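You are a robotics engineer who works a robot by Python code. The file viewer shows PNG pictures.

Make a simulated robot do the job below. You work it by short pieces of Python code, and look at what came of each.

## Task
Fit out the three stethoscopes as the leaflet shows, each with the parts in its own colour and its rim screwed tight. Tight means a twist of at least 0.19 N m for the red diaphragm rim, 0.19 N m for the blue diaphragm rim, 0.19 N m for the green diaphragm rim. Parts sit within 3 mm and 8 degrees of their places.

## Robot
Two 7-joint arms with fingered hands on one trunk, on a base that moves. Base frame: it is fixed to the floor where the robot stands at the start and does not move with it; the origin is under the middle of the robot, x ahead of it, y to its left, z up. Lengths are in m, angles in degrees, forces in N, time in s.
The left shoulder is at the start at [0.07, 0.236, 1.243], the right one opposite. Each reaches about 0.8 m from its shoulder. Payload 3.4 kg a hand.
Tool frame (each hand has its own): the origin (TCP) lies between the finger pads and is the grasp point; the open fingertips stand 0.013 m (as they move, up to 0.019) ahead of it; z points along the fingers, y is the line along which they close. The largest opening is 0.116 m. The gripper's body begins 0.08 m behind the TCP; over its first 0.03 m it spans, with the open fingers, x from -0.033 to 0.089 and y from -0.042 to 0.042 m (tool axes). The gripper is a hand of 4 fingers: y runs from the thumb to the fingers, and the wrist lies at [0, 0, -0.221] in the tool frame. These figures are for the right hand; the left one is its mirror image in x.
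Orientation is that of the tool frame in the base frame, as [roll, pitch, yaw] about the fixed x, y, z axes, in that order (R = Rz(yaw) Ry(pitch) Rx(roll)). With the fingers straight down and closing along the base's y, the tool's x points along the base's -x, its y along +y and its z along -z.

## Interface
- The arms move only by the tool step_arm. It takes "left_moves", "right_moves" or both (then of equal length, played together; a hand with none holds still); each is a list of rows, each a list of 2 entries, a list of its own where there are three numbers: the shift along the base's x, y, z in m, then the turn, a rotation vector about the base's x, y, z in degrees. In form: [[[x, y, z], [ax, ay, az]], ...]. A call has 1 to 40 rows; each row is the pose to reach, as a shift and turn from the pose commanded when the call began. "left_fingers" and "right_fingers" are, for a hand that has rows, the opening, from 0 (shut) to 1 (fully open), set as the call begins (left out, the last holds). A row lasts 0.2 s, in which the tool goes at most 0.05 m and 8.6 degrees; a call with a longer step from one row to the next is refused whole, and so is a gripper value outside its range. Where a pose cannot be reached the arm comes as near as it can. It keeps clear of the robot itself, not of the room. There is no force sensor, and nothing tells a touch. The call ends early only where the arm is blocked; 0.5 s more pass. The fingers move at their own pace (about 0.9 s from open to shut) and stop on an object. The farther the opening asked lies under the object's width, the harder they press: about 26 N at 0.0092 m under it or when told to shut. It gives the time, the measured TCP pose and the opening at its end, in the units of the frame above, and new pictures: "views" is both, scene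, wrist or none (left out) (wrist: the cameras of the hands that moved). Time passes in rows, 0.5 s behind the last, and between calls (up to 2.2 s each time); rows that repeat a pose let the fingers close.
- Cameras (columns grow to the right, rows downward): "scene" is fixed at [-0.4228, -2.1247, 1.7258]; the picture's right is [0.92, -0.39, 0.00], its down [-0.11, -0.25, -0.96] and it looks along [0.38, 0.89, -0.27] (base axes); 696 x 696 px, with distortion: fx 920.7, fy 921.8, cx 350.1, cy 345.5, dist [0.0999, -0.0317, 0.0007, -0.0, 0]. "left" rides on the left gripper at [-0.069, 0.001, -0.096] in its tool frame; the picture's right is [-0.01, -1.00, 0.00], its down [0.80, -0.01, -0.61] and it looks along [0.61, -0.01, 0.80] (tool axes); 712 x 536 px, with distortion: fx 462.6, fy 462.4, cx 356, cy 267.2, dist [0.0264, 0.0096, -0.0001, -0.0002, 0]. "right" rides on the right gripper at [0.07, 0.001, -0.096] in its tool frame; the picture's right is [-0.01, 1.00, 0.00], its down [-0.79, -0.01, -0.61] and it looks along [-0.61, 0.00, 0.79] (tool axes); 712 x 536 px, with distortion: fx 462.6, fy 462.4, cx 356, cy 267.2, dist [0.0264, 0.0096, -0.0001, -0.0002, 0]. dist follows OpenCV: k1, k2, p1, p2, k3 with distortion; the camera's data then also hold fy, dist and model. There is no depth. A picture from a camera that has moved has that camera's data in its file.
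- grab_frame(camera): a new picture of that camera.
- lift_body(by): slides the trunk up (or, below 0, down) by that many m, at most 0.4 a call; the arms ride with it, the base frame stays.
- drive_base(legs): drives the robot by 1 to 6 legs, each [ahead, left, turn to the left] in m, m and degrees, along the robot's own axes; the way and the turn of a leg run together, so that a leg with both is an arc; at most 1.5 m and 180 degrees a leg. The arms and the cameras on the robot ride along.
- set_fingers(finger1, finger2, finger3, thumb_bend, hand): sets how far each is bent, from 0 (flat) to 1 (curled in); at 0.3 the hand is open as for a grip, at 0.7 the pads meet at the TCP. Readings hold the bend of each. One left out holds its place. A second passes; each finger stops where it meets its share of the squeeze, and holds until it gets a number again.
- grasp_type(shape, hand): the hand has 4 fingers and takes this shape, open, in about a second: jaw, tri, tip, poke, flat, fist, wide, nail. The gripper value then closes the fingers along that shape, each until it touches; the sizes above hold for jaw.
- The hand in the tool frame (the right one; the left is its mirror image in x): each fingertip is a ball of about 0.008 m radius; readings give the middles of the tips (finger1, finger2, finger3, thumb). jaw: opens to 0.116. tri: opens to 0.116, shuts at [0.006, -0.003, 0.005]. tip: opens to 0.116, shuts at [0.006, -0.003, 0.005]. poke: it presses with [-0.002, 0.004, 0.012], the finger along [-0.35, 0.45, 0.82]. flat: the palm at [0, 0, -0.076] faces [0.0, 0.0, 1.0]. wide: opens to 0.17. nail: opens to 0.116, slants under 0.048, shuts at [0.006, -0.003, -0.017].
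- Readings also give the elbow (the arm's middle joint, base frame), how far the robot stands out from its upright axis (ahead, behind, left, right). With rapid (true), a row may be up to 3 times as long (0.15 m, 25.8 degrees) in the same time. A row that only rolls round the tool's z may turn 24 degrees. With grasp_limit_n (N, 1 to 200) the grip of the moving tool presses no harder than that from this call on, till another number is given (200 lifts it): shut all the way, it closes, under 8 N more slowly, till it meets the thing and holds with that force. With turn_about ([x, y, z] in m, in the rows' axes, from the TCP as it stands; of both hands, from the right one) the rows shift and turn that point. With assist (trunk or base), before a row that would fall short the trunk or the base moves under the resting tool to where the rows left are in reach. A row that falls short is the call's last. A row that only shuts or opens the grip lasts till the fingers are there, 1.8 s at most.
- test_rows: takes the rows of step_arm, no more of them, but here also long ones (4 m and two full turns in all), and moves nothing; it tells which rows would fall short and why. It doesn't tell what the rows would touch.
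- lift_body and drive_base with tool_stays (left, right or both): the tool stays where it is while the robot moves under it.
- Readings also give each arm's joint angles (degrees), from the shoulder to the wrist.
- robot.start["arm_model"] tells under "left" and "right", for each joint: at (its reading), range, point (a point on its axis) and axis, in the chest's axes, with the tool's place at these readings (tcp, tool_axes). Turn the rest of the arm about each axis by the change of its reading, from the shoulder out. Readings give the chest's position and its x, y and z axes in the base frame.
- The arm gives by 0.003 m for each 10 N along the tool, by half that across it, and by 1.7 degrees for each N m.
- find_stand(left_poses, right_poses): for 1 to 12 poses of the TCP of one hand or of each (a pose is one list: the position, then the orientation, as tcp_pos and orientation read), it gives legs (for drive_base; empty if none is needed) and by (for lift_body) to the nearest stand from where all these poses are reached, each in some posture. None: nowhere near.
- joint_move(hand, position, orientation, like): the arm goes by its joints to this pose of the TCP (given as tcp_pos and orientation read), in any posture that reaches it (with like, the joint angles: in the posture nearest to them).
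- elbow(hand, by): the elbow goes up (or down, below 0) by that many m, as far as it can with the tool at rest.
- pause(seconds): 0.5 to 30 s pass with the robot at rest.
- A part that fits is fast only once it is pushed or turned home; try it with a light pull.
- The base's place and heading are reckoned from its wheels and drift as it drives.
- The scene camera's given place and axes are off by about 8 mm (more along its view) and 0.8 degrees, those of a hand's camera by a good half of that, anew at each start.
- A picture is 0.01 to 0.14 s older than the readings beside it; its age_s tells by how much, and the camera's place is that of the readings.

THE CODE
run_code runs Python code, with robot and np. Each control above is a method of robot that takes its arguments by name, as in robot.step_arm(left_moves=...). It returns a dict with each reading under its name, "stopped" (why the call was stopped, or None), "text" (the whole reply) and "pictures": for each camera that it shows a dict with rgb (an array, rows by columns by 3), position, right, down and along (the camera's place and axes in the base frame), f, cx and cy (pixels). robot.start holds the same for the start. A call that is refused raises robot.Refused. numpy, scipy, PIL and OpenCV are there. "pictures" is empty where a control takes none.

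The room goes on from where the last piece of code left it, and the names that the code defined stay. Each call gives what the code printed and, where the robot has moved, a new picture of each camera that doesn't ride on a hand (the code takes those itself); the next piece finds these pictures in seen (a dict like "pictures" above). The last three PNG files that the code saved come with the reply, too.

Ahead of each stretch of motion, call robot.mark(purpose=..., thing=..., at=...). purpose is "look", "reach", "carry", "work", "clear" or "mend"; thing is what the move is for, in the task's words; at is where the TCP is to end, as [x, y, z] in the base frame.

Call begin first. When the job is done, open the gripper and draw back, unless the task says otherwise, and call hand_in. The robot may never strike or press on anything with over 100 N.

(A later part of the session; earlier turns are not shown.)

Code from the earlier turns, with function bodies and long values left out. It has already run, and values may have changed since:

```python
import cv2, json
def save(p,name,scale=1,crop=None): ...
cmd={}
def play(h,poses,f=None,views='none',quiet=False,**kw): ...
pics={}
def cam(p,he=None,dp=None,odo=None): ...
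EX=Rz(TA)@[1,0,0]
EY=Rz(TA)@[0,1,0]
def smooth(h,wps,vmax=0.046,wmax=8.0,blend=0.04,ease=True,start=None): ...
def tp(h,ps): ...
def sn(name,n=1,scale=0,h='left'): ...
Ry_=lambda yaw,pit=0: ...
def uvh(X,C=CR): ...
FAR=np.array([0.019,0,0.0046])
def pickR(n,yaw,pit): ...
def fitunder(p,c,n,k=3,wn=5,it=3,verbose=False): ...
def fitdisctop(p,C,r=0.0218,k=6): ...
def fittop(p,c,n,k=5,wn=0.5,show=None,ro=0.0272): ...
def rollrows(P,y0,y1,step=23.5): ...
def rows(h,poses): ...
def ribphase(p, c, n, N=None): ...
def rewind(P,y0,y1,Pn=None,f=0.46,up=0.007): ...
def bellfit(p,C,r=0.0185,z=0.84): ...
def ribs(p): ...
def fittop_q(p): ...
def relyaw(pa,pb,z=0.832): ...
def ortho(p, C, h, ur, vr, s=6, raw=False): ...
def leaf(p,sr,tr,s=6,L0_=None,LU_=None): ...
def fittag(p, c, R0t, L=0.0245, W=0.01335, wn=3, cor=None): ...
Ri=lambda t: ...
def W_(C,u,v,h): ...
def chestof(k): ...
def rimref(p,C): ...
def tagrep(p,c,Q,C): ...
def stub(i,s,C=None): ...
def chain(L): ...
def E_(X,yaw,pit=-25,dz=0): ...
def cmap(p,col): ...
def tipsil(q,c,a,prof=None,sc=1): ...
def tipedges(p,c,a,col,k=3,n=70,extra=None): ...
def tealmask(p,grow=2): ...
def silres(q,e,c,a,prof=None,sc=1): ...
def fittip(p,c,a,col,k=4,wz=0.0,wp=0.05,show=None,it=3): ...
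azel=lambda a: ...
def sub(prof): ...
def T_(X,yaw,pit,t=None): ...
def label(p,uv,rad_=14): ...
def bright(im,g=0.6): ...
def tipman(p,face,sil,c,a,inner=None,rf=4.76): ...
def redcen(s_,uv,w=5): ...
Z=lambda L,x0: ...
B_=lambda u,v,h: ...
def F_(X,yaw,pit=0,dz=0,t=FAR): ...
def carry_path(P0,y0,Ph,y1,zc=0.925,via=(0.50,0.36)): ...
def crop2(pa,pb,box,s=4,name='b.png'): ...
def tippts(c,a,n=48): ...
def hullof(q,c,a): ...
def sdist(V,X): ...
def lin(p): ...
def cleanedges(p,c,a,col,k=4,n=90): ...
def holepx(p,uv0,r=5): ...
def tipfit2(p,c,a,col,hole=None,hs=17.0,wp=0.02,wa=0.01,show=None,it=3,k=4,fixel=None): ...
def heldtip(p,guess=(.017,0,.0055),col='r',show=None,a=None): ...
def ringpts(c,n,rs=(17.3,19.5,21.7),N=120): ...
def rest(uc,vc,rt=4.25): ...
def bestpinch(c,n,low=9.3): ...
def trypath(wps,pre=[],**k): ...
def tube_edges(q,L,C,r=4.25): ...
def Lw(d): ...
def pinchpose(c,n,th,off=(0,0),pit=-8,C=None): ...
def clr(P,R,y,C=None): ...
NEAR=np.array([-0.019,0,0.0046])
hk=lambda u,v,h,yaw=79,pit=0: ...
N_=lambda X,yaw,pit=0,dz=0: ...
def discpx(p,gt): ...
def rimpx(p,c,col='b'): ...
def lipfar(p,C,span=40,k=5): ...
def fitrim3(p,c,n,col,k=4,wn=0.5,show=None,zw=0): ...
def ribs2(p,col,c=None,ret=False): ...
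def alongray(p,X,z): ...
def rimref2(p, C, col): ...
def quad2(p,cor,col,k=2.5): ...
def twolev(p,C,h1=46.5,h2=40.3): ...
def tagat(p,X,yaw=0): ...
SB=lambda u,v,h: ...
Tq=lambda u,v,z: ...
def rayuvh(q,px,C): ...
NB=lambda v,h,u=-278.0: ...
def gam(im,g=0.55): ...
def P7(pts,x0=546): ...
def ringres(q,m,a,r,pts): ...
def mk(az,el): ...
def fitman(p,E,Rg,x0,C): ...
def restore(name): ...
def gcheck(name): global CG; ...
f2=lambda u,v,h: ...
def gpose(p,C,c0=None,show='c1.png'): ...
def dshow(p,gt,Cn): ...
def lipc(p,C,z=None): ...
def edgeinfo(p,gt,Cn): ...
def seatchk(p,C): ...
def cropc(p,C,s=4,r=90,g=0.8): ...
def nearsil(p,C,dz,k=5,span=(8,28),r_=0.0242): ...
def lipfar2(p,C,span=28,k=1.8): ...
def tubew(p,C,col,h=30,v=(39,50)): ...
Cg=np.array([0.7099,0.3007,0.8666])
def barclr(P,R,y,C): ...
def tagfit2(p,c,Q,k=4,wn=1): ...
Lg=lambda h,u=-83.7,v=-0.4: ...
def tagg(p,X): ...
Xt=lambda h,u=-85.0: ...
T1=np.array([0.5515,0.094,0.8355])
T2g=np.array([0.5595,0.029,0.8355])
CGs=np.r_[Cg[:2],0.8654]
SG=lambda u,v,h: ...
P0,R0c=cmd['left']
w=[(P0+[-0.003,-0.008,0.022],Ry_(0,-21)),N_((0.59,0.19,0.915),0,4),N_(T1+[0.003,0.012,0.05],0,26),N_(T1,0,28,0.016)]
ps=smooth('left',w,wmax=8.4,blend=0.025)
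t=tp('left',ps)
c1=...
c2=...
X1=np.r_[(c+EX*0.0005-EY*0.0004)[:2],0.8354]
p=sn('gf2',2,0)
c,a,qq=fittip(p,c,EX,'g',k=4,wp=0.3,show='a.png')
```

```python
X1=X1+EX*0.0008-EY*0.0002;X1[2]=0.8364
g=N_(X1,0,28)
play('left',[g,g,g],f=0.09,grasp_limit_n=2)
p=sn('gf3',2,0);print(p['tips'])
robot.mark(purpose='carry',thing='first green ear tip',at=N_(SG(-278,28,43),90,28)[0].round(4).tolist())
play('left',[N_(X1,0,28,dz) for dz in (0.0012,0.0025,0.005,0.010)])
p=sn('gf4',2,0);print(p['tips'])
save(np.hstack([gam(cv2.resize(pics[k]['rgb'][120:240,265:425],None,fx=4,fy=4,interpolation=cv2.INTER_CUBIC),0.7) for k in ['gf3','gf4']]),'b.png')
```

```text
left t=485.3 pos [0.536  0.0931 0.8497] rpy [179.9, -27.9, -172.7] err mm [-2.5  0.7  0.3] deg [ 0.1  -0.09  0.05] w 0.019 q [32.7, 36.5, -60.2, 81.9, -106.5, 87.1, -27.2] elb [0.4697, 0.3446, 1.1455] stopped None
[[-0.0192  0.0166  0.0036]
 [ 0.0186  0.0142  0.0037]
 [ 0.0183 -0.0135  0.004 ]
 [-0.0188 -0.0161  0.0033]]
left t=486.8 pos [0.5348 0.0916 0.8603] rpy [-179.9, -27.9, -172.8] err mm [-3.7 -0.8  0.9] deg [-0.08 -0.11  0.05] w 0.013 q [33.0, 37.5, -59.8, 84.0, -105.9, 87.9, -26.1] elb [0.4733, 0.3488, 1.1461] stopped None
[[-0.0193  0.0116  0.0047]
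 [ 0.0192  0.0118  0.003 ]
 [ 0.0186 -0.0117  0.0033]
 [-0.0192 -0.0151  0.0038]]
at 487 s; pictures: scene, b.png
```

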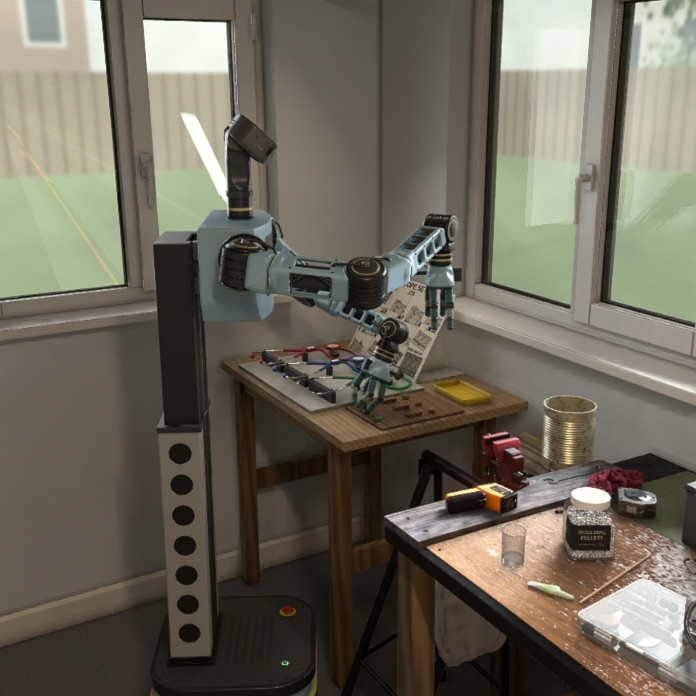

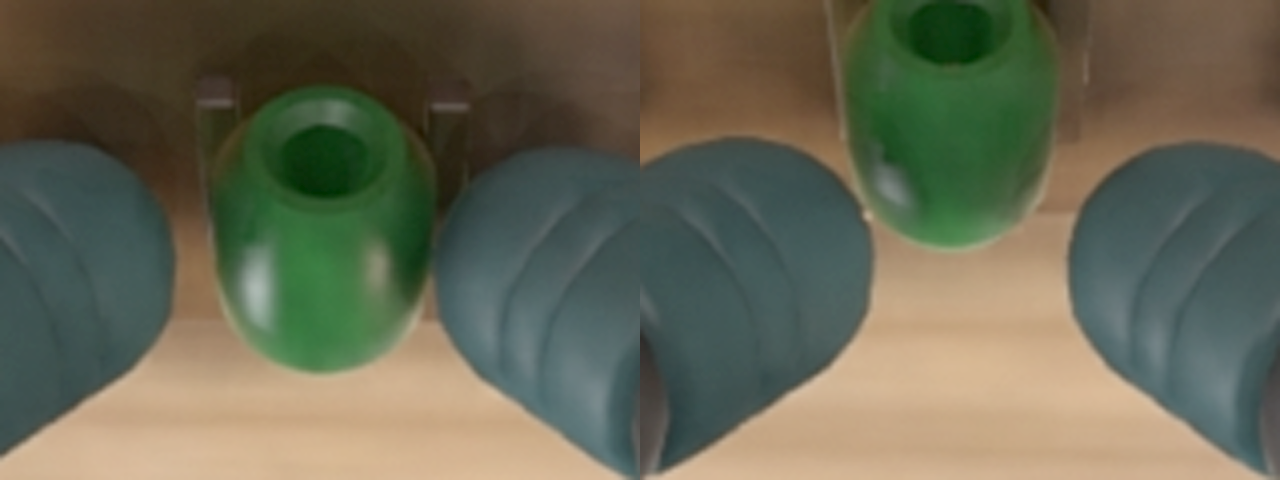

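```python
robot.mark(purpose='mend',thing='first green ear tip (missed pinch)',at=N_(X1,0,28)[0].round(4).tolist())
X1[2]=0.8372
play('left',[N_(X1,0,28,dz) for dz in (0.008,0.003,0)],f=0.15)
p=sn('gf5',2,0);print(p['tips'])
play('left',[cmd['left']],f=0.09,grasp_limit_n=3)
p=sn('gf6',2,0);print(p['tips'])
save(np.hstack([gam(cv2.resize(pics[k]['rgb'][120:240,265:425],None,fx=4,fy=4,interpolation=cv2.INTER_CUBIC),0.7) for k in ['gf5','gf6']]),'b.png')
```

```text
left t=488.2 pos [0.5357 0.0937 0.8513] rpy [-179.9, -27.9, -172.8] err mm [-2.8  1.3  1.1] deg [-0.08 -0.11  0.05] w 0.0172 q [32.7, 36.8, -60.2, 82.2, -106.3, 87.0, -27.3] elb [0.4757, 0.3452, 1.1427] stopped None
[[-0.0195  0.0162  0.0053]
 [ 0.0194  0.0161  0.0033]
 [ 0.0189 -0.0162  0.005 ]
 [-0.0182 -0.0173  0.0056]]
left t=489.1 pos [0.537  0.0943 0.8511] rpy [-179.9, -27.9, -172.8] err mm [-1.5  1.9  0.9] deg [-0.08 -0.11  0.05] w 0.0149 q [32.7, 36.8, -60.2, 82.0, -106.3, 86.9, -27.5] elb [0.4757, 0.3452, 1.1427] stopped None
[[-0.0189  0.0122  0.0043]
 [ 0.0191  0.0109  0.0031]
 [ 0.0194 -0.0117  0.0035]
 [-0.0182 -0.0142  0.0042]]
at 489 s; pictures: scene, b.png
```

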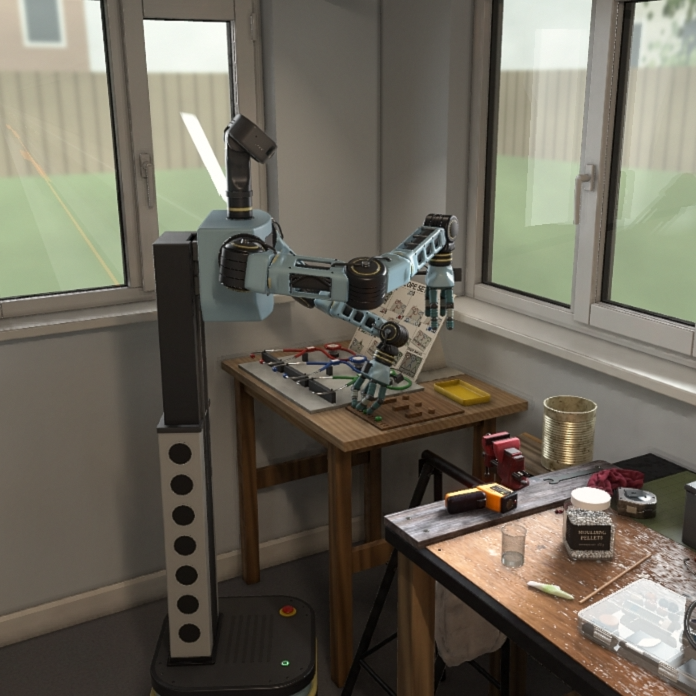

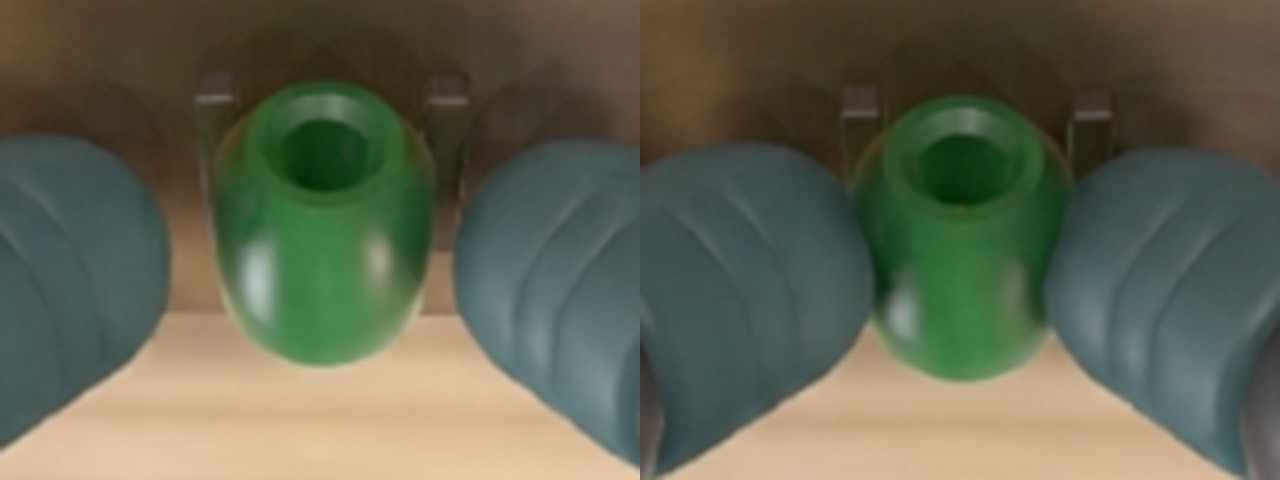

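```python
robot.mark(purpose='carry',thing='first green ear tip',at=N_(SG(-278,28,43),90,28)[0].round(4).tolist())
play('left',[N_(X1,0,28,dz) for dz in (0.002,0.006,0.013)])
p=sn('gf7',2,0);print(p['tips'])
def gcent(p,box=(300,110,390,240),col='g'):
    im=p['rgb'][box[1]:box[3],box[0]:box[2]].astype(float);m=(im[...,1]>1.3*im[...,0])&(im[...,1]>1.3*im[...,2]);m=cv2.morphologyEx(m.astype(np.uint8),cv2.MORPH_OPEN,np.ones((3,3),np.uint8))
    yy,xx=np.nonzero(m);return np.round([xx.mean()+box[0],yy.mean()+box[1],yy.min()+box[1],yy.max()+box[1],len(xx)],1)
a0,a1=gcent(pics['gf6']),gcent(p);print(a0,a1)
save(np.hstack([gam(cv2.resize(pics[k]['rgb'][120:240,265:425],None,fx=4,fy=4,interpolation=cv2.INTER_CUBIC),0.7) for k in ['gf6','gf7']]),'b.png')
w=[N_(X1+[-0.005,0.005,0.045],5,28),N_((0.48,0.19,0.915),45,28),N_(SG(-275,8,75),86,28),N_(SG(-278,18,54),90,28)]
ps=smooth('left',w,vmax=0.042,wmax=8.4,blend=0.03);t=tp('left',ps);print(len(ps),t)
if t.startswith('every') and abs(a1[1]-a0[1])<7:
    play('left',ps)
    p=sn('gf8',2,1.3);print(p['tips'],gcent(p))
    save(ortho(p,CGs,38,(-295,-260),(-75,65),8),'a.png')
```

```text
left t=490.3 pos [0.5352 0.0934 0.8647] rpy [-179.9, -27.9, -172.8] err mm [-3.3  1.   1.5] deg [-0.08 -0.11  0.05] w 0.0128 q [33.1, 37.9, -59.7, 84.6, -105.6, 88.1, -25.9] elb [0.4715, 0.3475, 1.1484] stopped None
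[[-0.0189  0.0122  0.0043]
 [ 0.0183  0.0099  0.0033]
 [ 0.019  -0.0099  0.0029]
 [-0.0178 -0.0129  0.0043]]
[ 345.3  177.6  144.   214.  2795. ] [ 343.7  176.1  143.   212.  2671. ]
12 every row is in reach
left t=493.9 pos [0.4323 0.2697 0.8963] rpy [179.8, -27.8, -82.9] err mm [-1.4  0.5 -0.1] deg [ 0.18  0.2  -0.19] w 0.0122 q [20.1, 101.3, -92.0, 130.5, -140.3, 6.2, 82.6] elb [0.3794, 0.5206, 1.3618] stopped None
[[-0.0189  0.0122  0.0043]
 [ 0.0183  0.0099  0.0033]
 [ 0.0189 -0.0085  0.0026]
 [-0.0178 -0.0129  0.0043]] [ 341.7  169.9  137.   205.  2758. ]
at 494 s; pictures: scene, b.png, gf8.png, a.png
```

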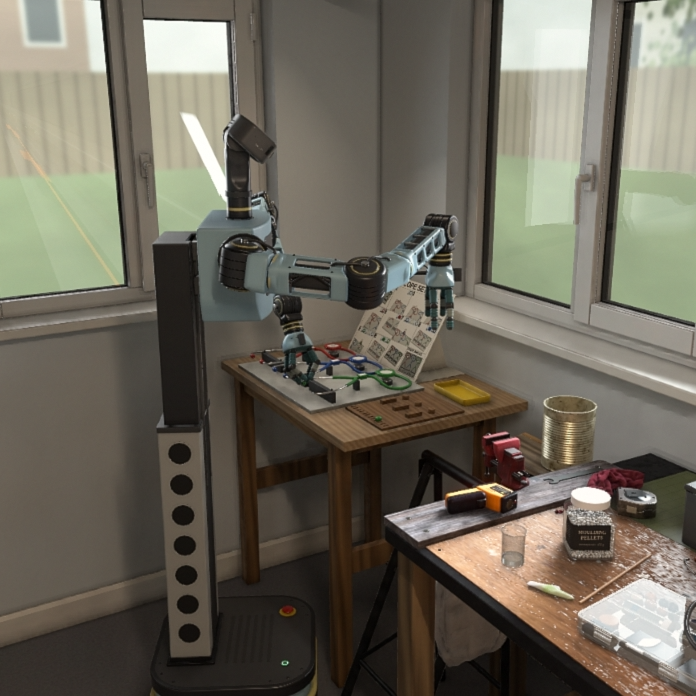

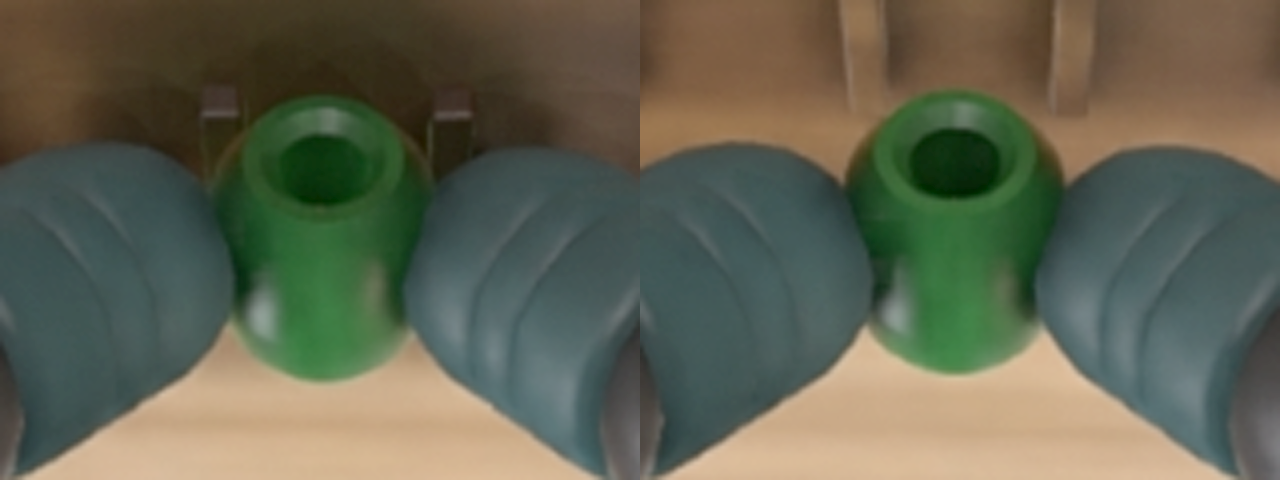

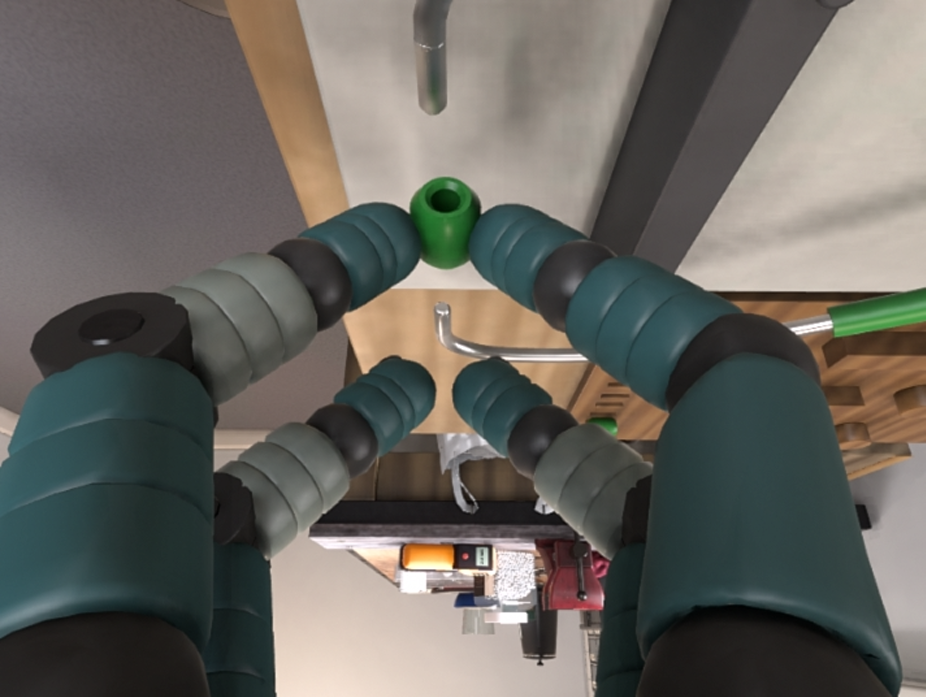

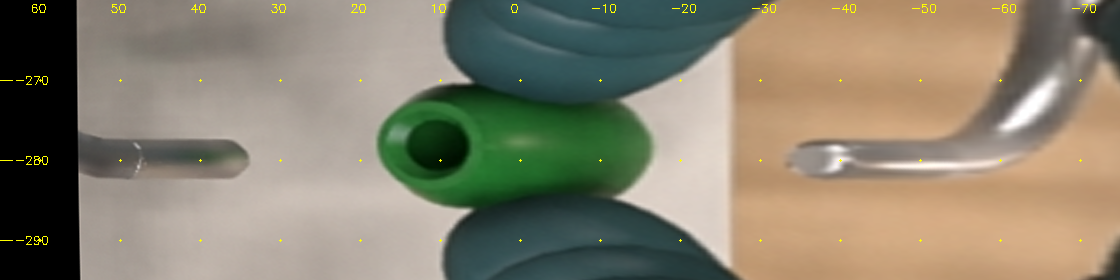

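```python
c,a,qq=fittip(p,SG(-278,13.5,47.5),EY,'g',k=4,wp=0.3);print(uvh(c,CGs),azel(a),qq)
NG=lambda v,h,u=-280.0,yaw=90:N_(SG(u,v,h),yaw,28)
ps=[NG(19.5,49,-279.3),NG(22,44.5),NG(25,43.4)];t=tp('left',ps);print(t)
play('left',ps)
p=sn('gf9',2,0);q=cam(p);print(p['tips'],gcent(p))
c,a,qq=fittip(p,SG(-280,20.5,37),EY,'g',k=4,wp=0.3);print(uvh(c,CGs),azel(a),qq)
save(np.hstack([gam(cv2.resize(pics[k]['rgb'][80:290,290:400],None,fx=5,fy=5,interpolation=cv2.INTER_CUBIC),0.7) for k in ['b2o','gf9']]),'a.png')
save(ortho(p,CGs,37,(-292,-264),(-60,60),9),'b.png')
```

```text
[-277.9   14.    47.3] [90.4 -5.6] [ 0.19 42.  ]
every row is in reach
left t=494.8 pos [0.4284 0.2755 0.8866] rpy [179.8, -28.0, -82.8] err mm [-2.4 -0.4  0.8] deg [-0.02  0.18 -0.09] w 0.0122 q [23.5, 99.8, -97.0, 128.3, -144.0, 5.0, 84.9] elb [0.3783, 0.5211, 1.3506] stopped None
[[-0.0189  0.0122  0.0043]
 [ 0.0183  0.0099  0.0033]
 [ 0.0189 -0.0085  0.0026]
 [-0.0178 -0.0129  0.0043]] [ 341.7  169.4  132.   205.  2786. ]
[-279.9   20.7   36.6] [90.1 -4.4] [ 0.2 41. ]
at 495 s; pictures: scene, a.png, b.png
```

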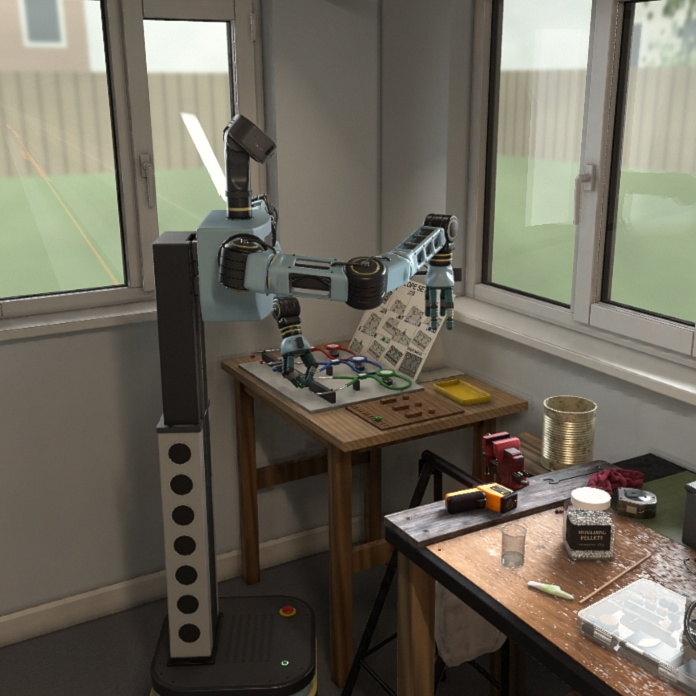

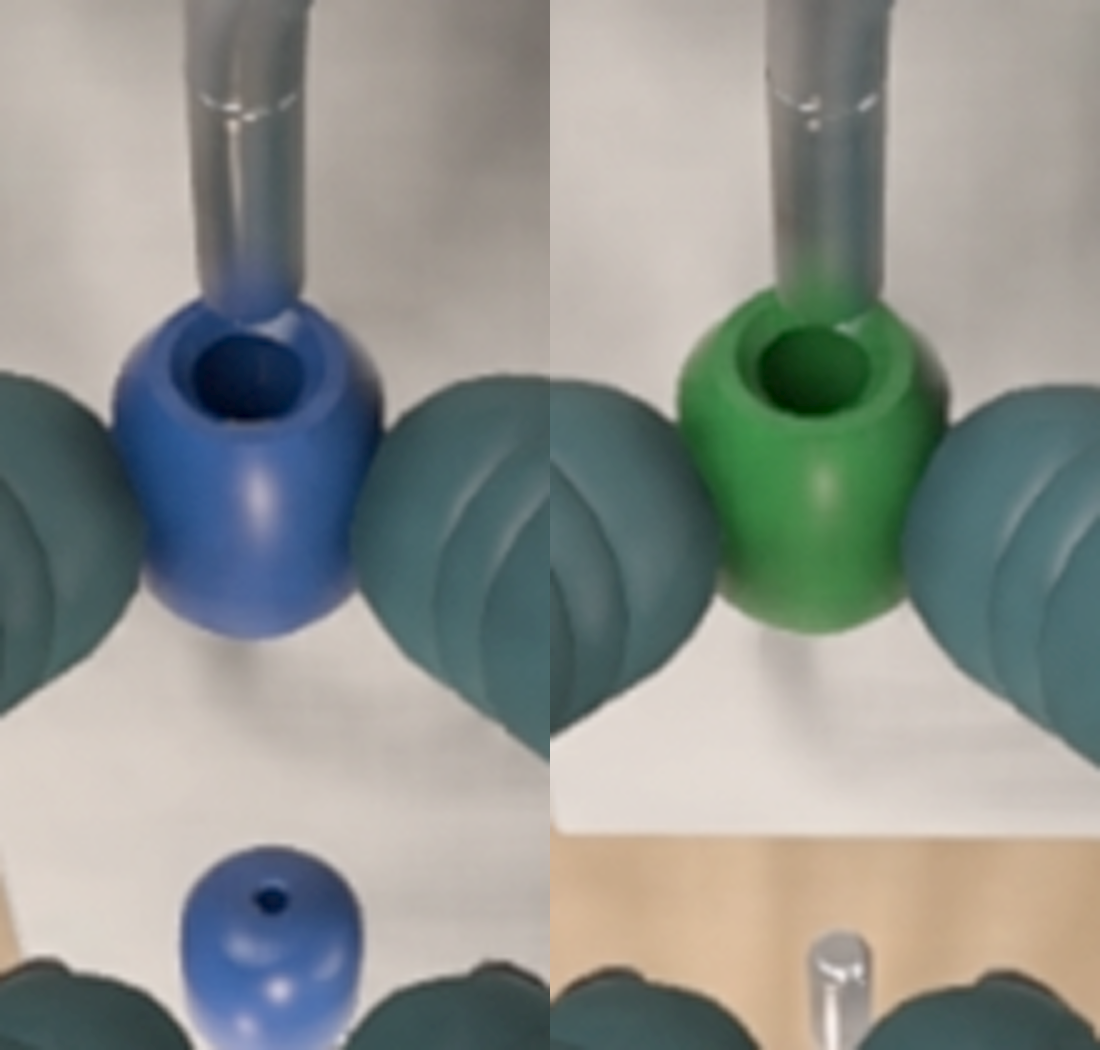

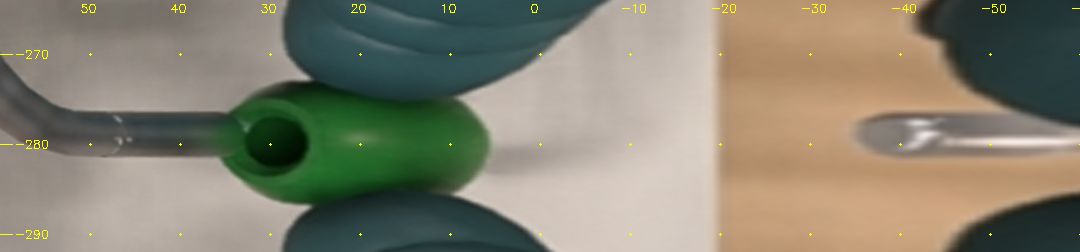

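```python
play('left',[NG(27.3,43.3,-279.1),NG(29.9,43.3,-279.1)])
p=sn('gf10',2,0);q=cam(p);print(p['tips'],gcent(p))
save(np.hstack([gam(cv2.resize(pics[k]['rgb'][95:225,295:390],None,fx=7,fy=7,interpolation=cv2.INTER_CUBIC),0.6) for k in ['gf9','gf10']]),'a.png')
save(ortho(p,CGs,37,(-292,-264),(-60,60),9),'b.png')
```

```text
left t=495.9 pos [0.4301 0.2812 0.8848] rpy [179.8, -28.0, -82.9] err mm [-1.   0.3 -0.9] deg [-0.02  0.18 -0.19] w 0.0122 q [20.8, 100.3, -94.8, 127.7, -142.2, 3.7, 83.1] elb [0.3777, 0.5173, 1.351] stopped None
[[-0.0189  0.0122  0.0043]
 [ 0.0183  0.0099  0.0033]
 [ 0.0189 -0.0085  0.0026]
 [-0.0178 -0.0129  0.0043]] [ 341.8  170.4  141.   203.  2495. ]
at 496 s; pictures: scene, a.png, b.png
```

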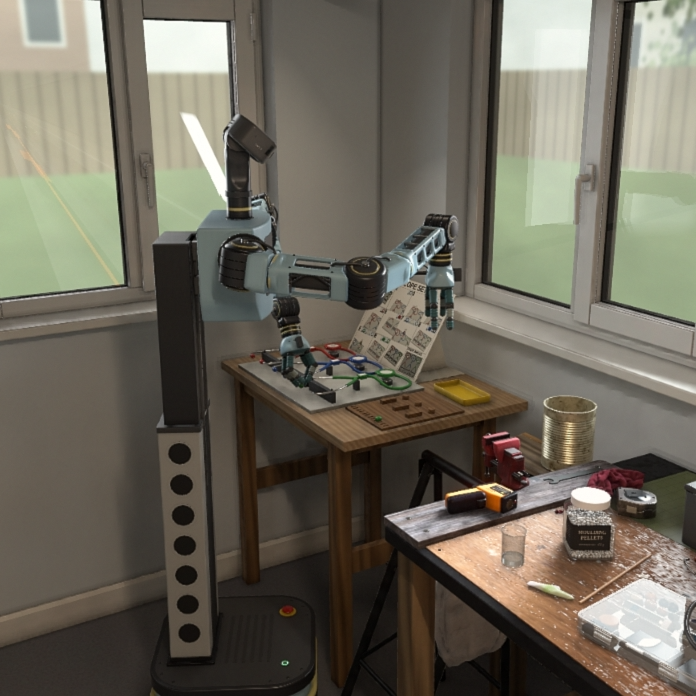

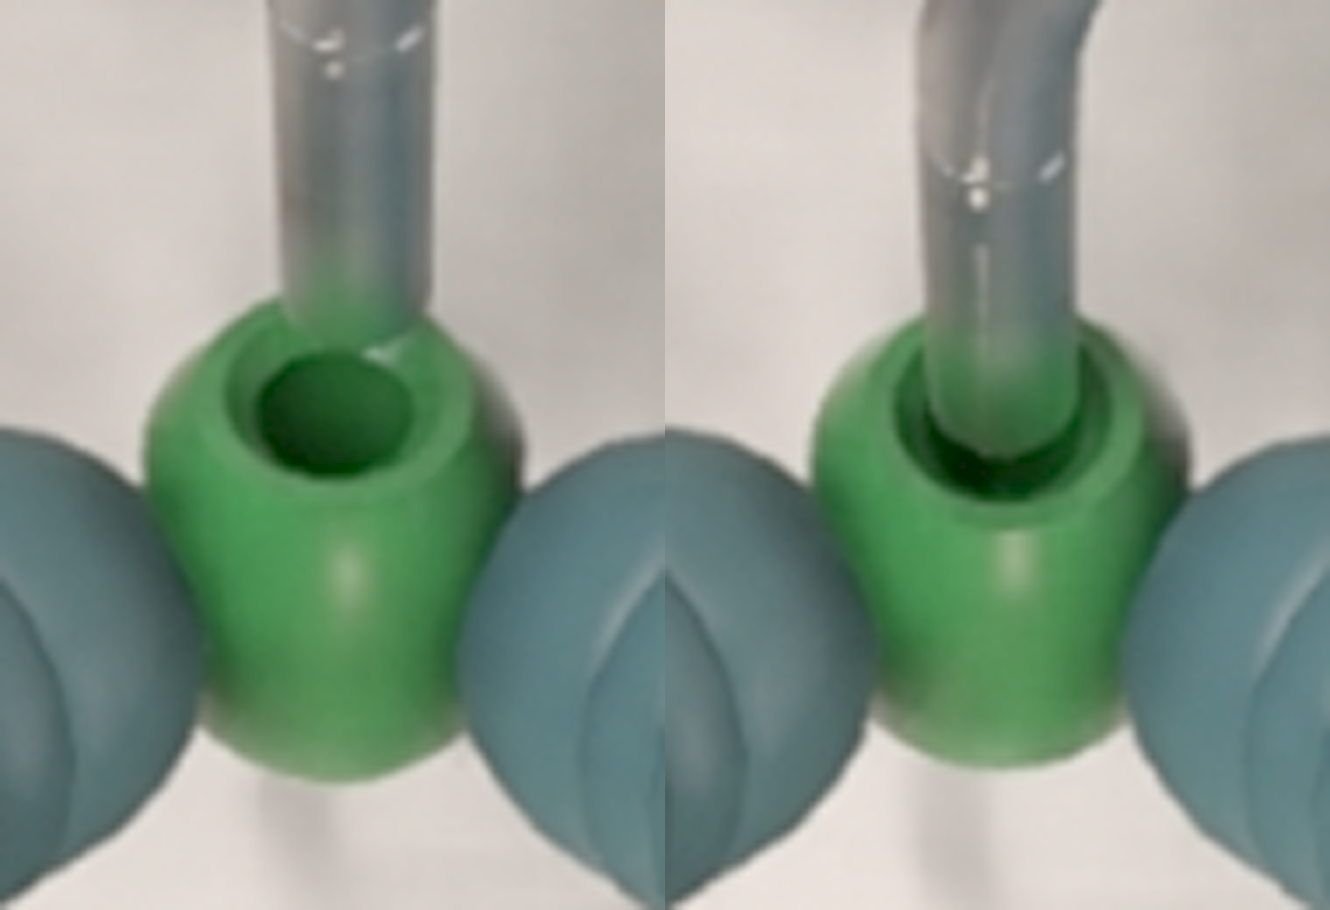

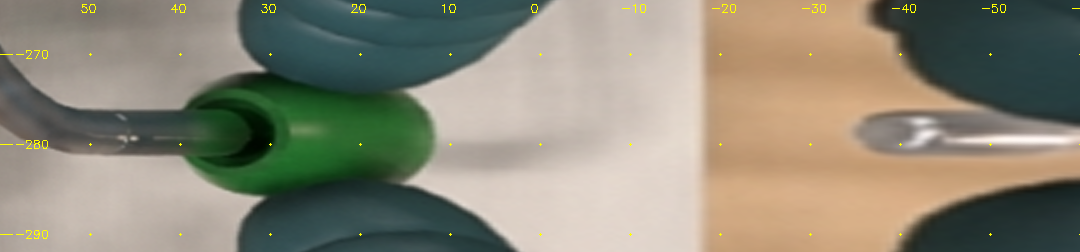

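```python
robot.mark(purpose='work',thing='first green ear tip onto its stub',at=NG(40,37)[0].round(4).tolist())
play('left',[NG(29.9,43.3,-279.1),NG(27.8,40,-279.0),NG(25.5,36.5,-278.9)],f=0.15)
p=sn('gf11',2,0);q=cam(p);print(p['tips'],gcent(p))
save(np.hstack([gam(cv2.resize(pics[k]['rgb'][110:240,285:400],None,fx=6,fy=6,interpolation=cv2.INTER_CUBIC),0.7) for k in ['b2t','gf11']]),'a.png')
save(ortho(p,CGs,37,(-292,-264),(-60,60),9),'b.png')
```

```text
left t=497.6 pos [0.4286 0.2775 0.8796] rpy [179.9, -27.9, -83.1] err mm [-3.2  1.   0.7] deg [ 0.09  0.1  -0.35] w 0.0185 q [23.4, 98.7, -97.0, 126.8, -143.6, 4.6, 84.5] elb [0.3807, 0.5188, 1.347] stopped None
[[-0.0192  0.0169  0.0045]
 [ 0.0187  0.0155  0.0035]
 [ 0.0193 -0.0161  0.0042]
 [-0.0186 -0.0155  0.0041]] [ 337.  182.  151.  213. 2671.]
at 498 s; pictures: scene, a.png, b.png
```

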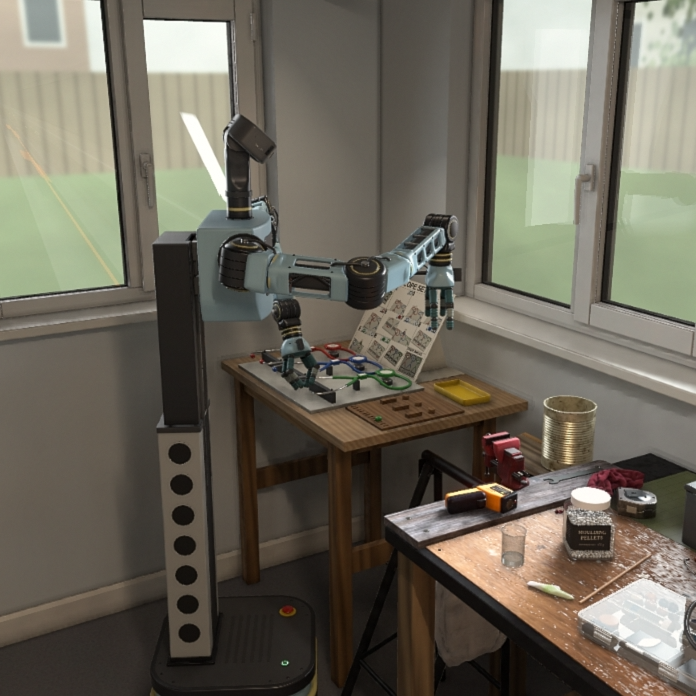

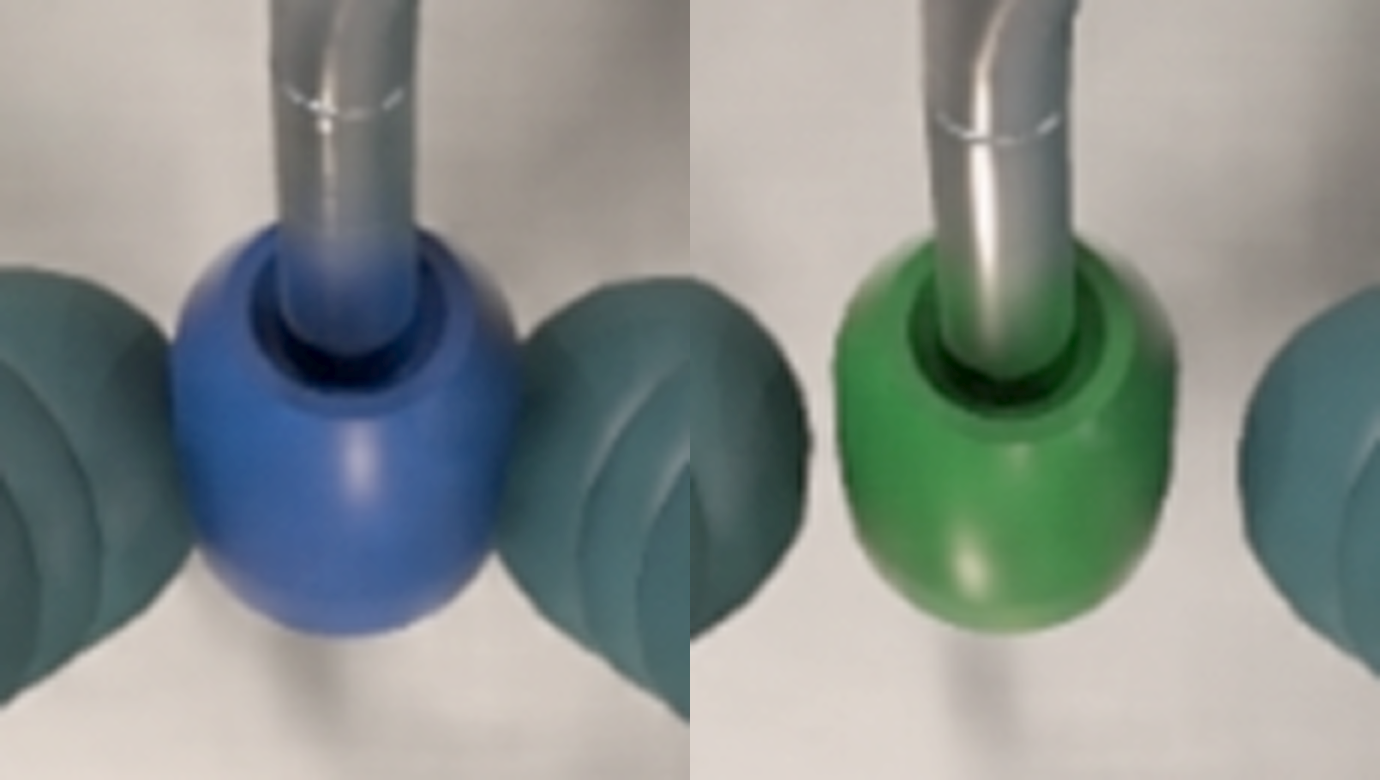

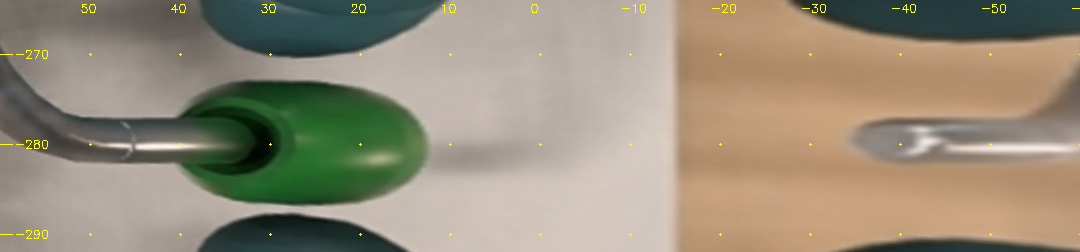

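```python
g=NG(25.3,36.2,-279.5)
play('left',[g,g,g],f=0.0,grasp_limit_n=30,quiet=True)
p=sn('gf12',1,0);print(p['tips'])
ps=[NG(v,h,-279.4) for v,h in ((27.8,36.8),(31.5,36.7),(35.5,36.5),(39.5,36.3),(43,36.1))];print(tp('left',ps))
play('left',ps)
p=sn('gf13',2,0);q=cam(p);print(p['tips'])
save(np.hstack([gam(cv2.resize(pics[k]['rgb'][110:240,290:395],None,fx=4,fy=4,interpolation=cv2.INTER_CUBIC),0.7) for k in ['gf12','gf13','b2w']]),'a.png')
save(ortho(p,CGs,37,(-292,-264),(-50,70),9),'b.png')
```

```text
[[-0.0191  0.0116  0.0038]
 [ 0.0187  0.005   0.0044]
 [ 0.0186 -0.006   0.0035]
 [-0.0179 -0.0125  0.003 ]]
every row is in reach
left t=500.5 pos [0.4269 0.2886 0.8786] rpy [180.0, -28.4, -83.2] err mm [-2.2 -5.2  0.1] deg [-0.4  -0.05 -0.4 ] w 0.0087 q [18.8, 99.8, -94.3, 125.4, -142.1, 0.9, 82.2] elb [0.3793, 0.517, 1.3504] stopped None
[[-0.0191  0.0116  0.0038]
 [ 0.0187  0.005   0.0044]
 [ 0.019  -0.0052  0.0033]
 [-0.0176 -0.0117  0.0031]]
at 501 s; pictures: scene, a.png, b.png
```

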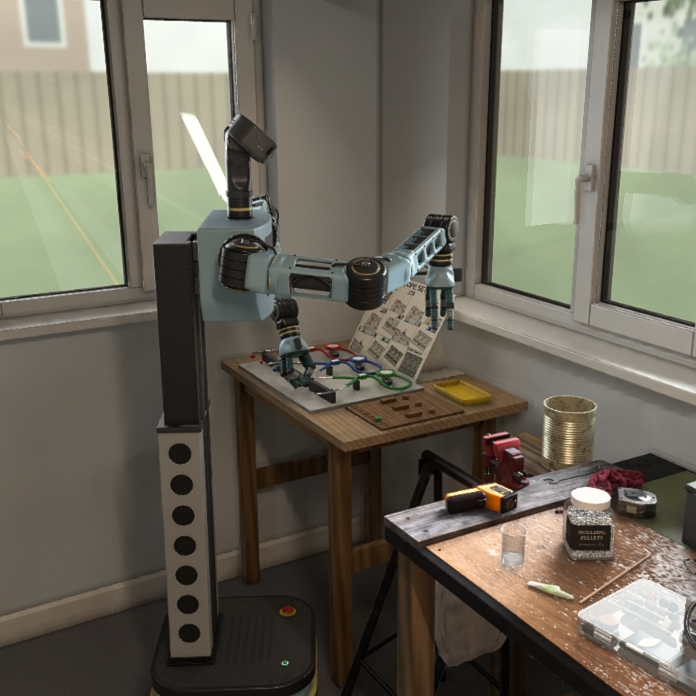

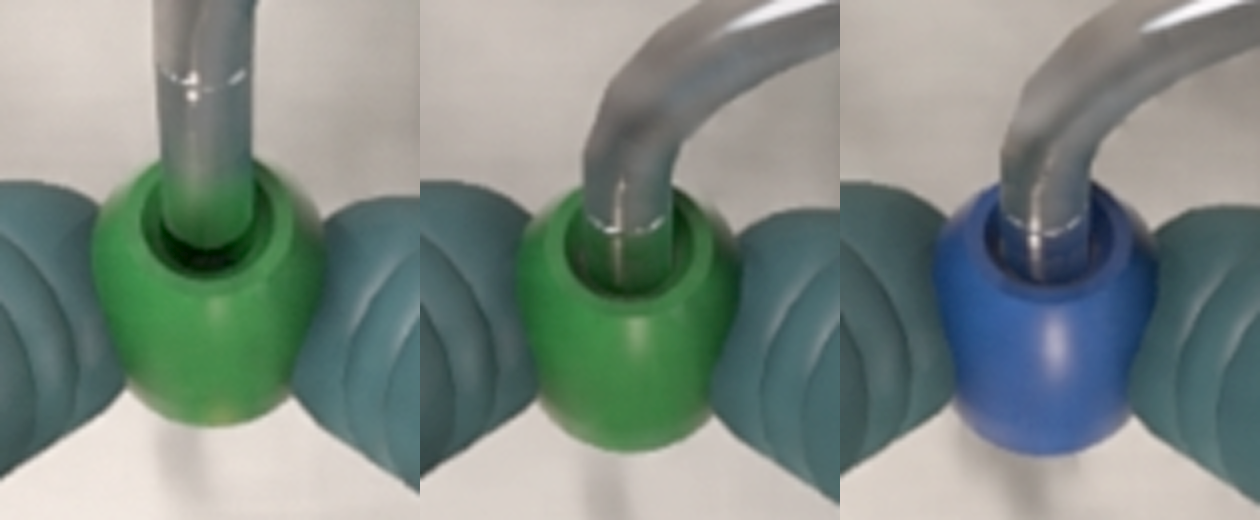

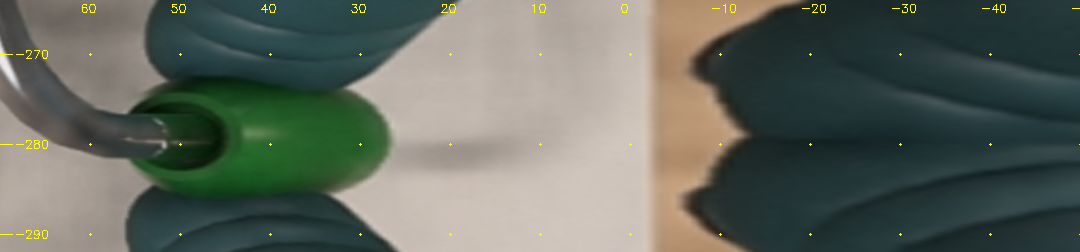

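```python
play('left',[NG(45.6,37.0,-279.4)])
p=sn('gf14',2,0);q=cam(p);print(p['tips'])
save(np.hstack([gam(cv2.resize(pics[k]['rgb'][110:240,290:395],None,fx=4,fy=4,interpolation=cv2.INTER_CUBIC),0.7) for k in ['gf13','gf14','b2w']]),'a.png')
```

```text
left t=501.2 pos [0.4277 0.2891 0.8796] rpy [180.0, -28.6, -83.1] err mm [-1.1 -7.3  0.2] deg [-0.6  -0.07 -0.3 ] w 0.0087 q [16.5, 100.0, -92.4, 125.1, -141.6, -0.1, 81.9] elb [0.3833, 0.5177, 1.3496] stopped None
[[-0.0191  0.0116  0.0038]
 [ 0.0187  0.005   0.0044]
 [ 0.019  -0.0052  0.0033]
 [-0.0176 -0.0117  0.0031]]
at 501 s; pictures: scene, a.png
```

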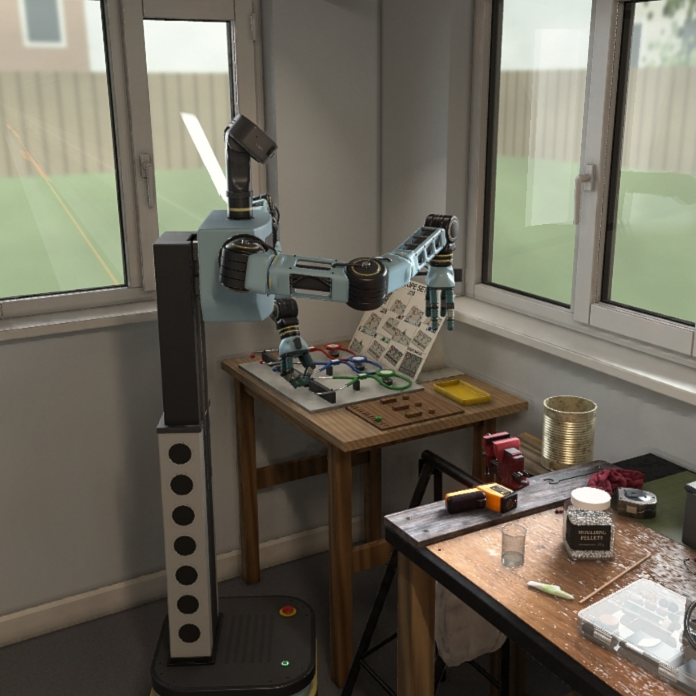

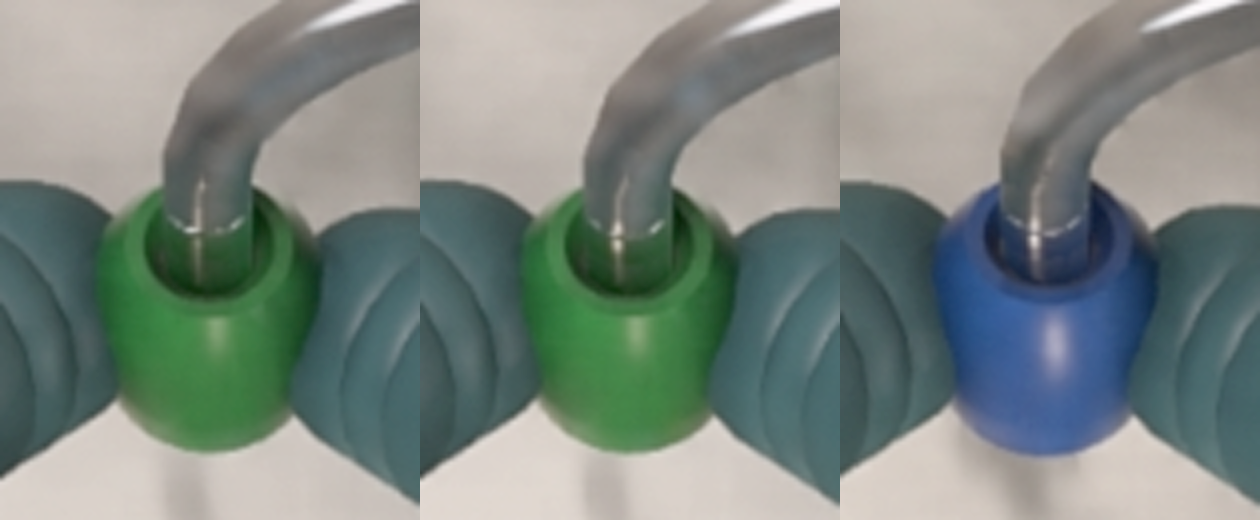

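```python
play('left',[NG(40,38,-279.4),NG(35.5,38.3,-279.4),NG(31.8,38.3,-279.4)])
p=sn('gf15',2,0);q=cam(p);print(p['tips'])
save(np.hstack([gam(cv2.resize(pics[k]['rgb'][100:230,290:395],None,fx=6,fy=6,interpolation=cv2.INTER_CUBIC),0.7) for k in ['gf15','b2y']]),'a.png')
```

```text
left t=502.5 pos [0.4264 0.286  0.8792] rpy [179.9, -27.8, -82.9] err mm [-4.1  3.3 -1.5] deg [ 0.19  0.11 -0.15] w 0.0087 q [22.0, 99.7, -96.5, 126.6, -142.8, 3.4, 83.4] elb [0.3784, 0.5208, 1.349] stopped None
[[-0.0191  0.0116  0.0038]
 [ 0.0187  0.005   0.0044]
 [ 0.019  -0.0052  0.0033]
 [-0.0183 -0.0114  0.0029]]
at 502 s; pictures: scene, a.png
```

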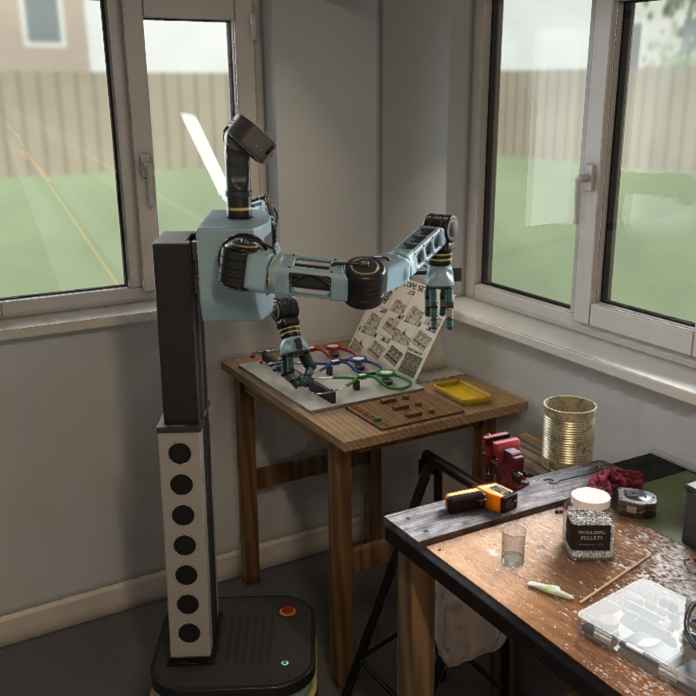

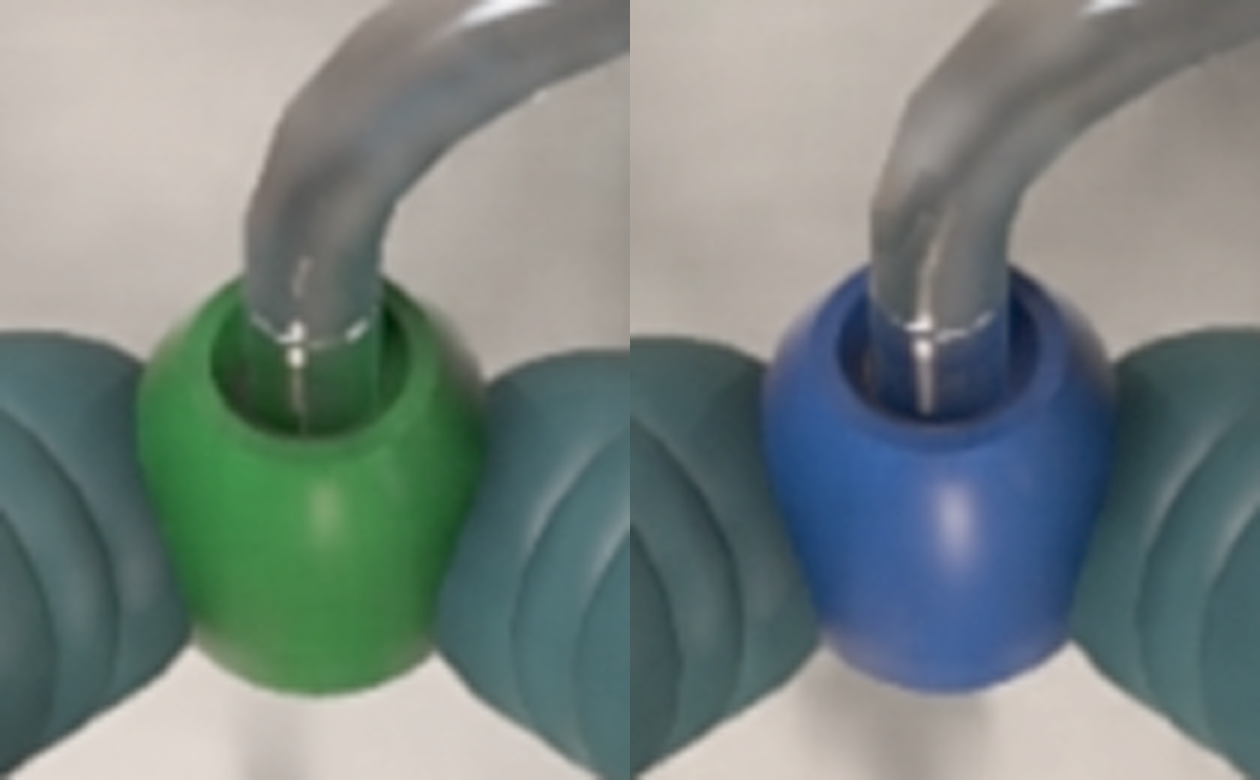

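```python
g0=NG(34.8,37.5,-279.4)
T2g=np.array([0.5596,0.0297,0.8340])
w=[N_(SG(-277,30,72),88,28),N_((0.49,0.16,0.915),45,28),N_(T2g+[-0.005,0.012,0.055],4,28),N_(T2g,0,28,0.0175)]
ps=[g0,g0]+smooth('left',w,wmax=8.4,blend=0.025,start=g0);t=tp('left',ps);print(t,len(ps))
if t.startswith('every'):
    robot.mark(purpose='reach',thing='second green ear tip',at=N_(T2g,0,28,0.003)[0].round(4).tolist())
    r=play('left',ps,0.155,grasp_limit_n=3)
    p=sn('gg1',2,1.3);print(p['tips'])
    c,a,qq=fittip(p,T2g,EX,'g',k=8,wp=0.3);c,a,qq=fittip(p,c,EX,'g',k=3,wp=0.3,show='a.png');print(c,alongray(p,c,0.834),azel(a),qq)
```

```text
every row is in reach 15
left t=506.8 pos [0.5433 0.0292 0.8649] rpy [-179.8, -28.2, -173.1] err mm [-1.8  1.3  0.4] deg [-0.2   0.18 -0.21] w 0.0171 q [37.6, 26.0, -60.3, 74.6, -108.5, 90.1, -24.4] elb [0.4818, 0.2911, 1.1398] stopped None
[[-0.0195  0.0173  0.0041]
 [ 0.019   0.0169  0.0045]
 [ 0.0187 -0.0171  0.0051]
 [-0.02   -0.0175  0.0049]]
[0.5602 0.0283 0.8347] [0.5594 0.0282 0.834 ] [ 1.  -5.7] [ 0.26 70.  ]
at 507 s; pictures: scene, gg1.png, a.png
```

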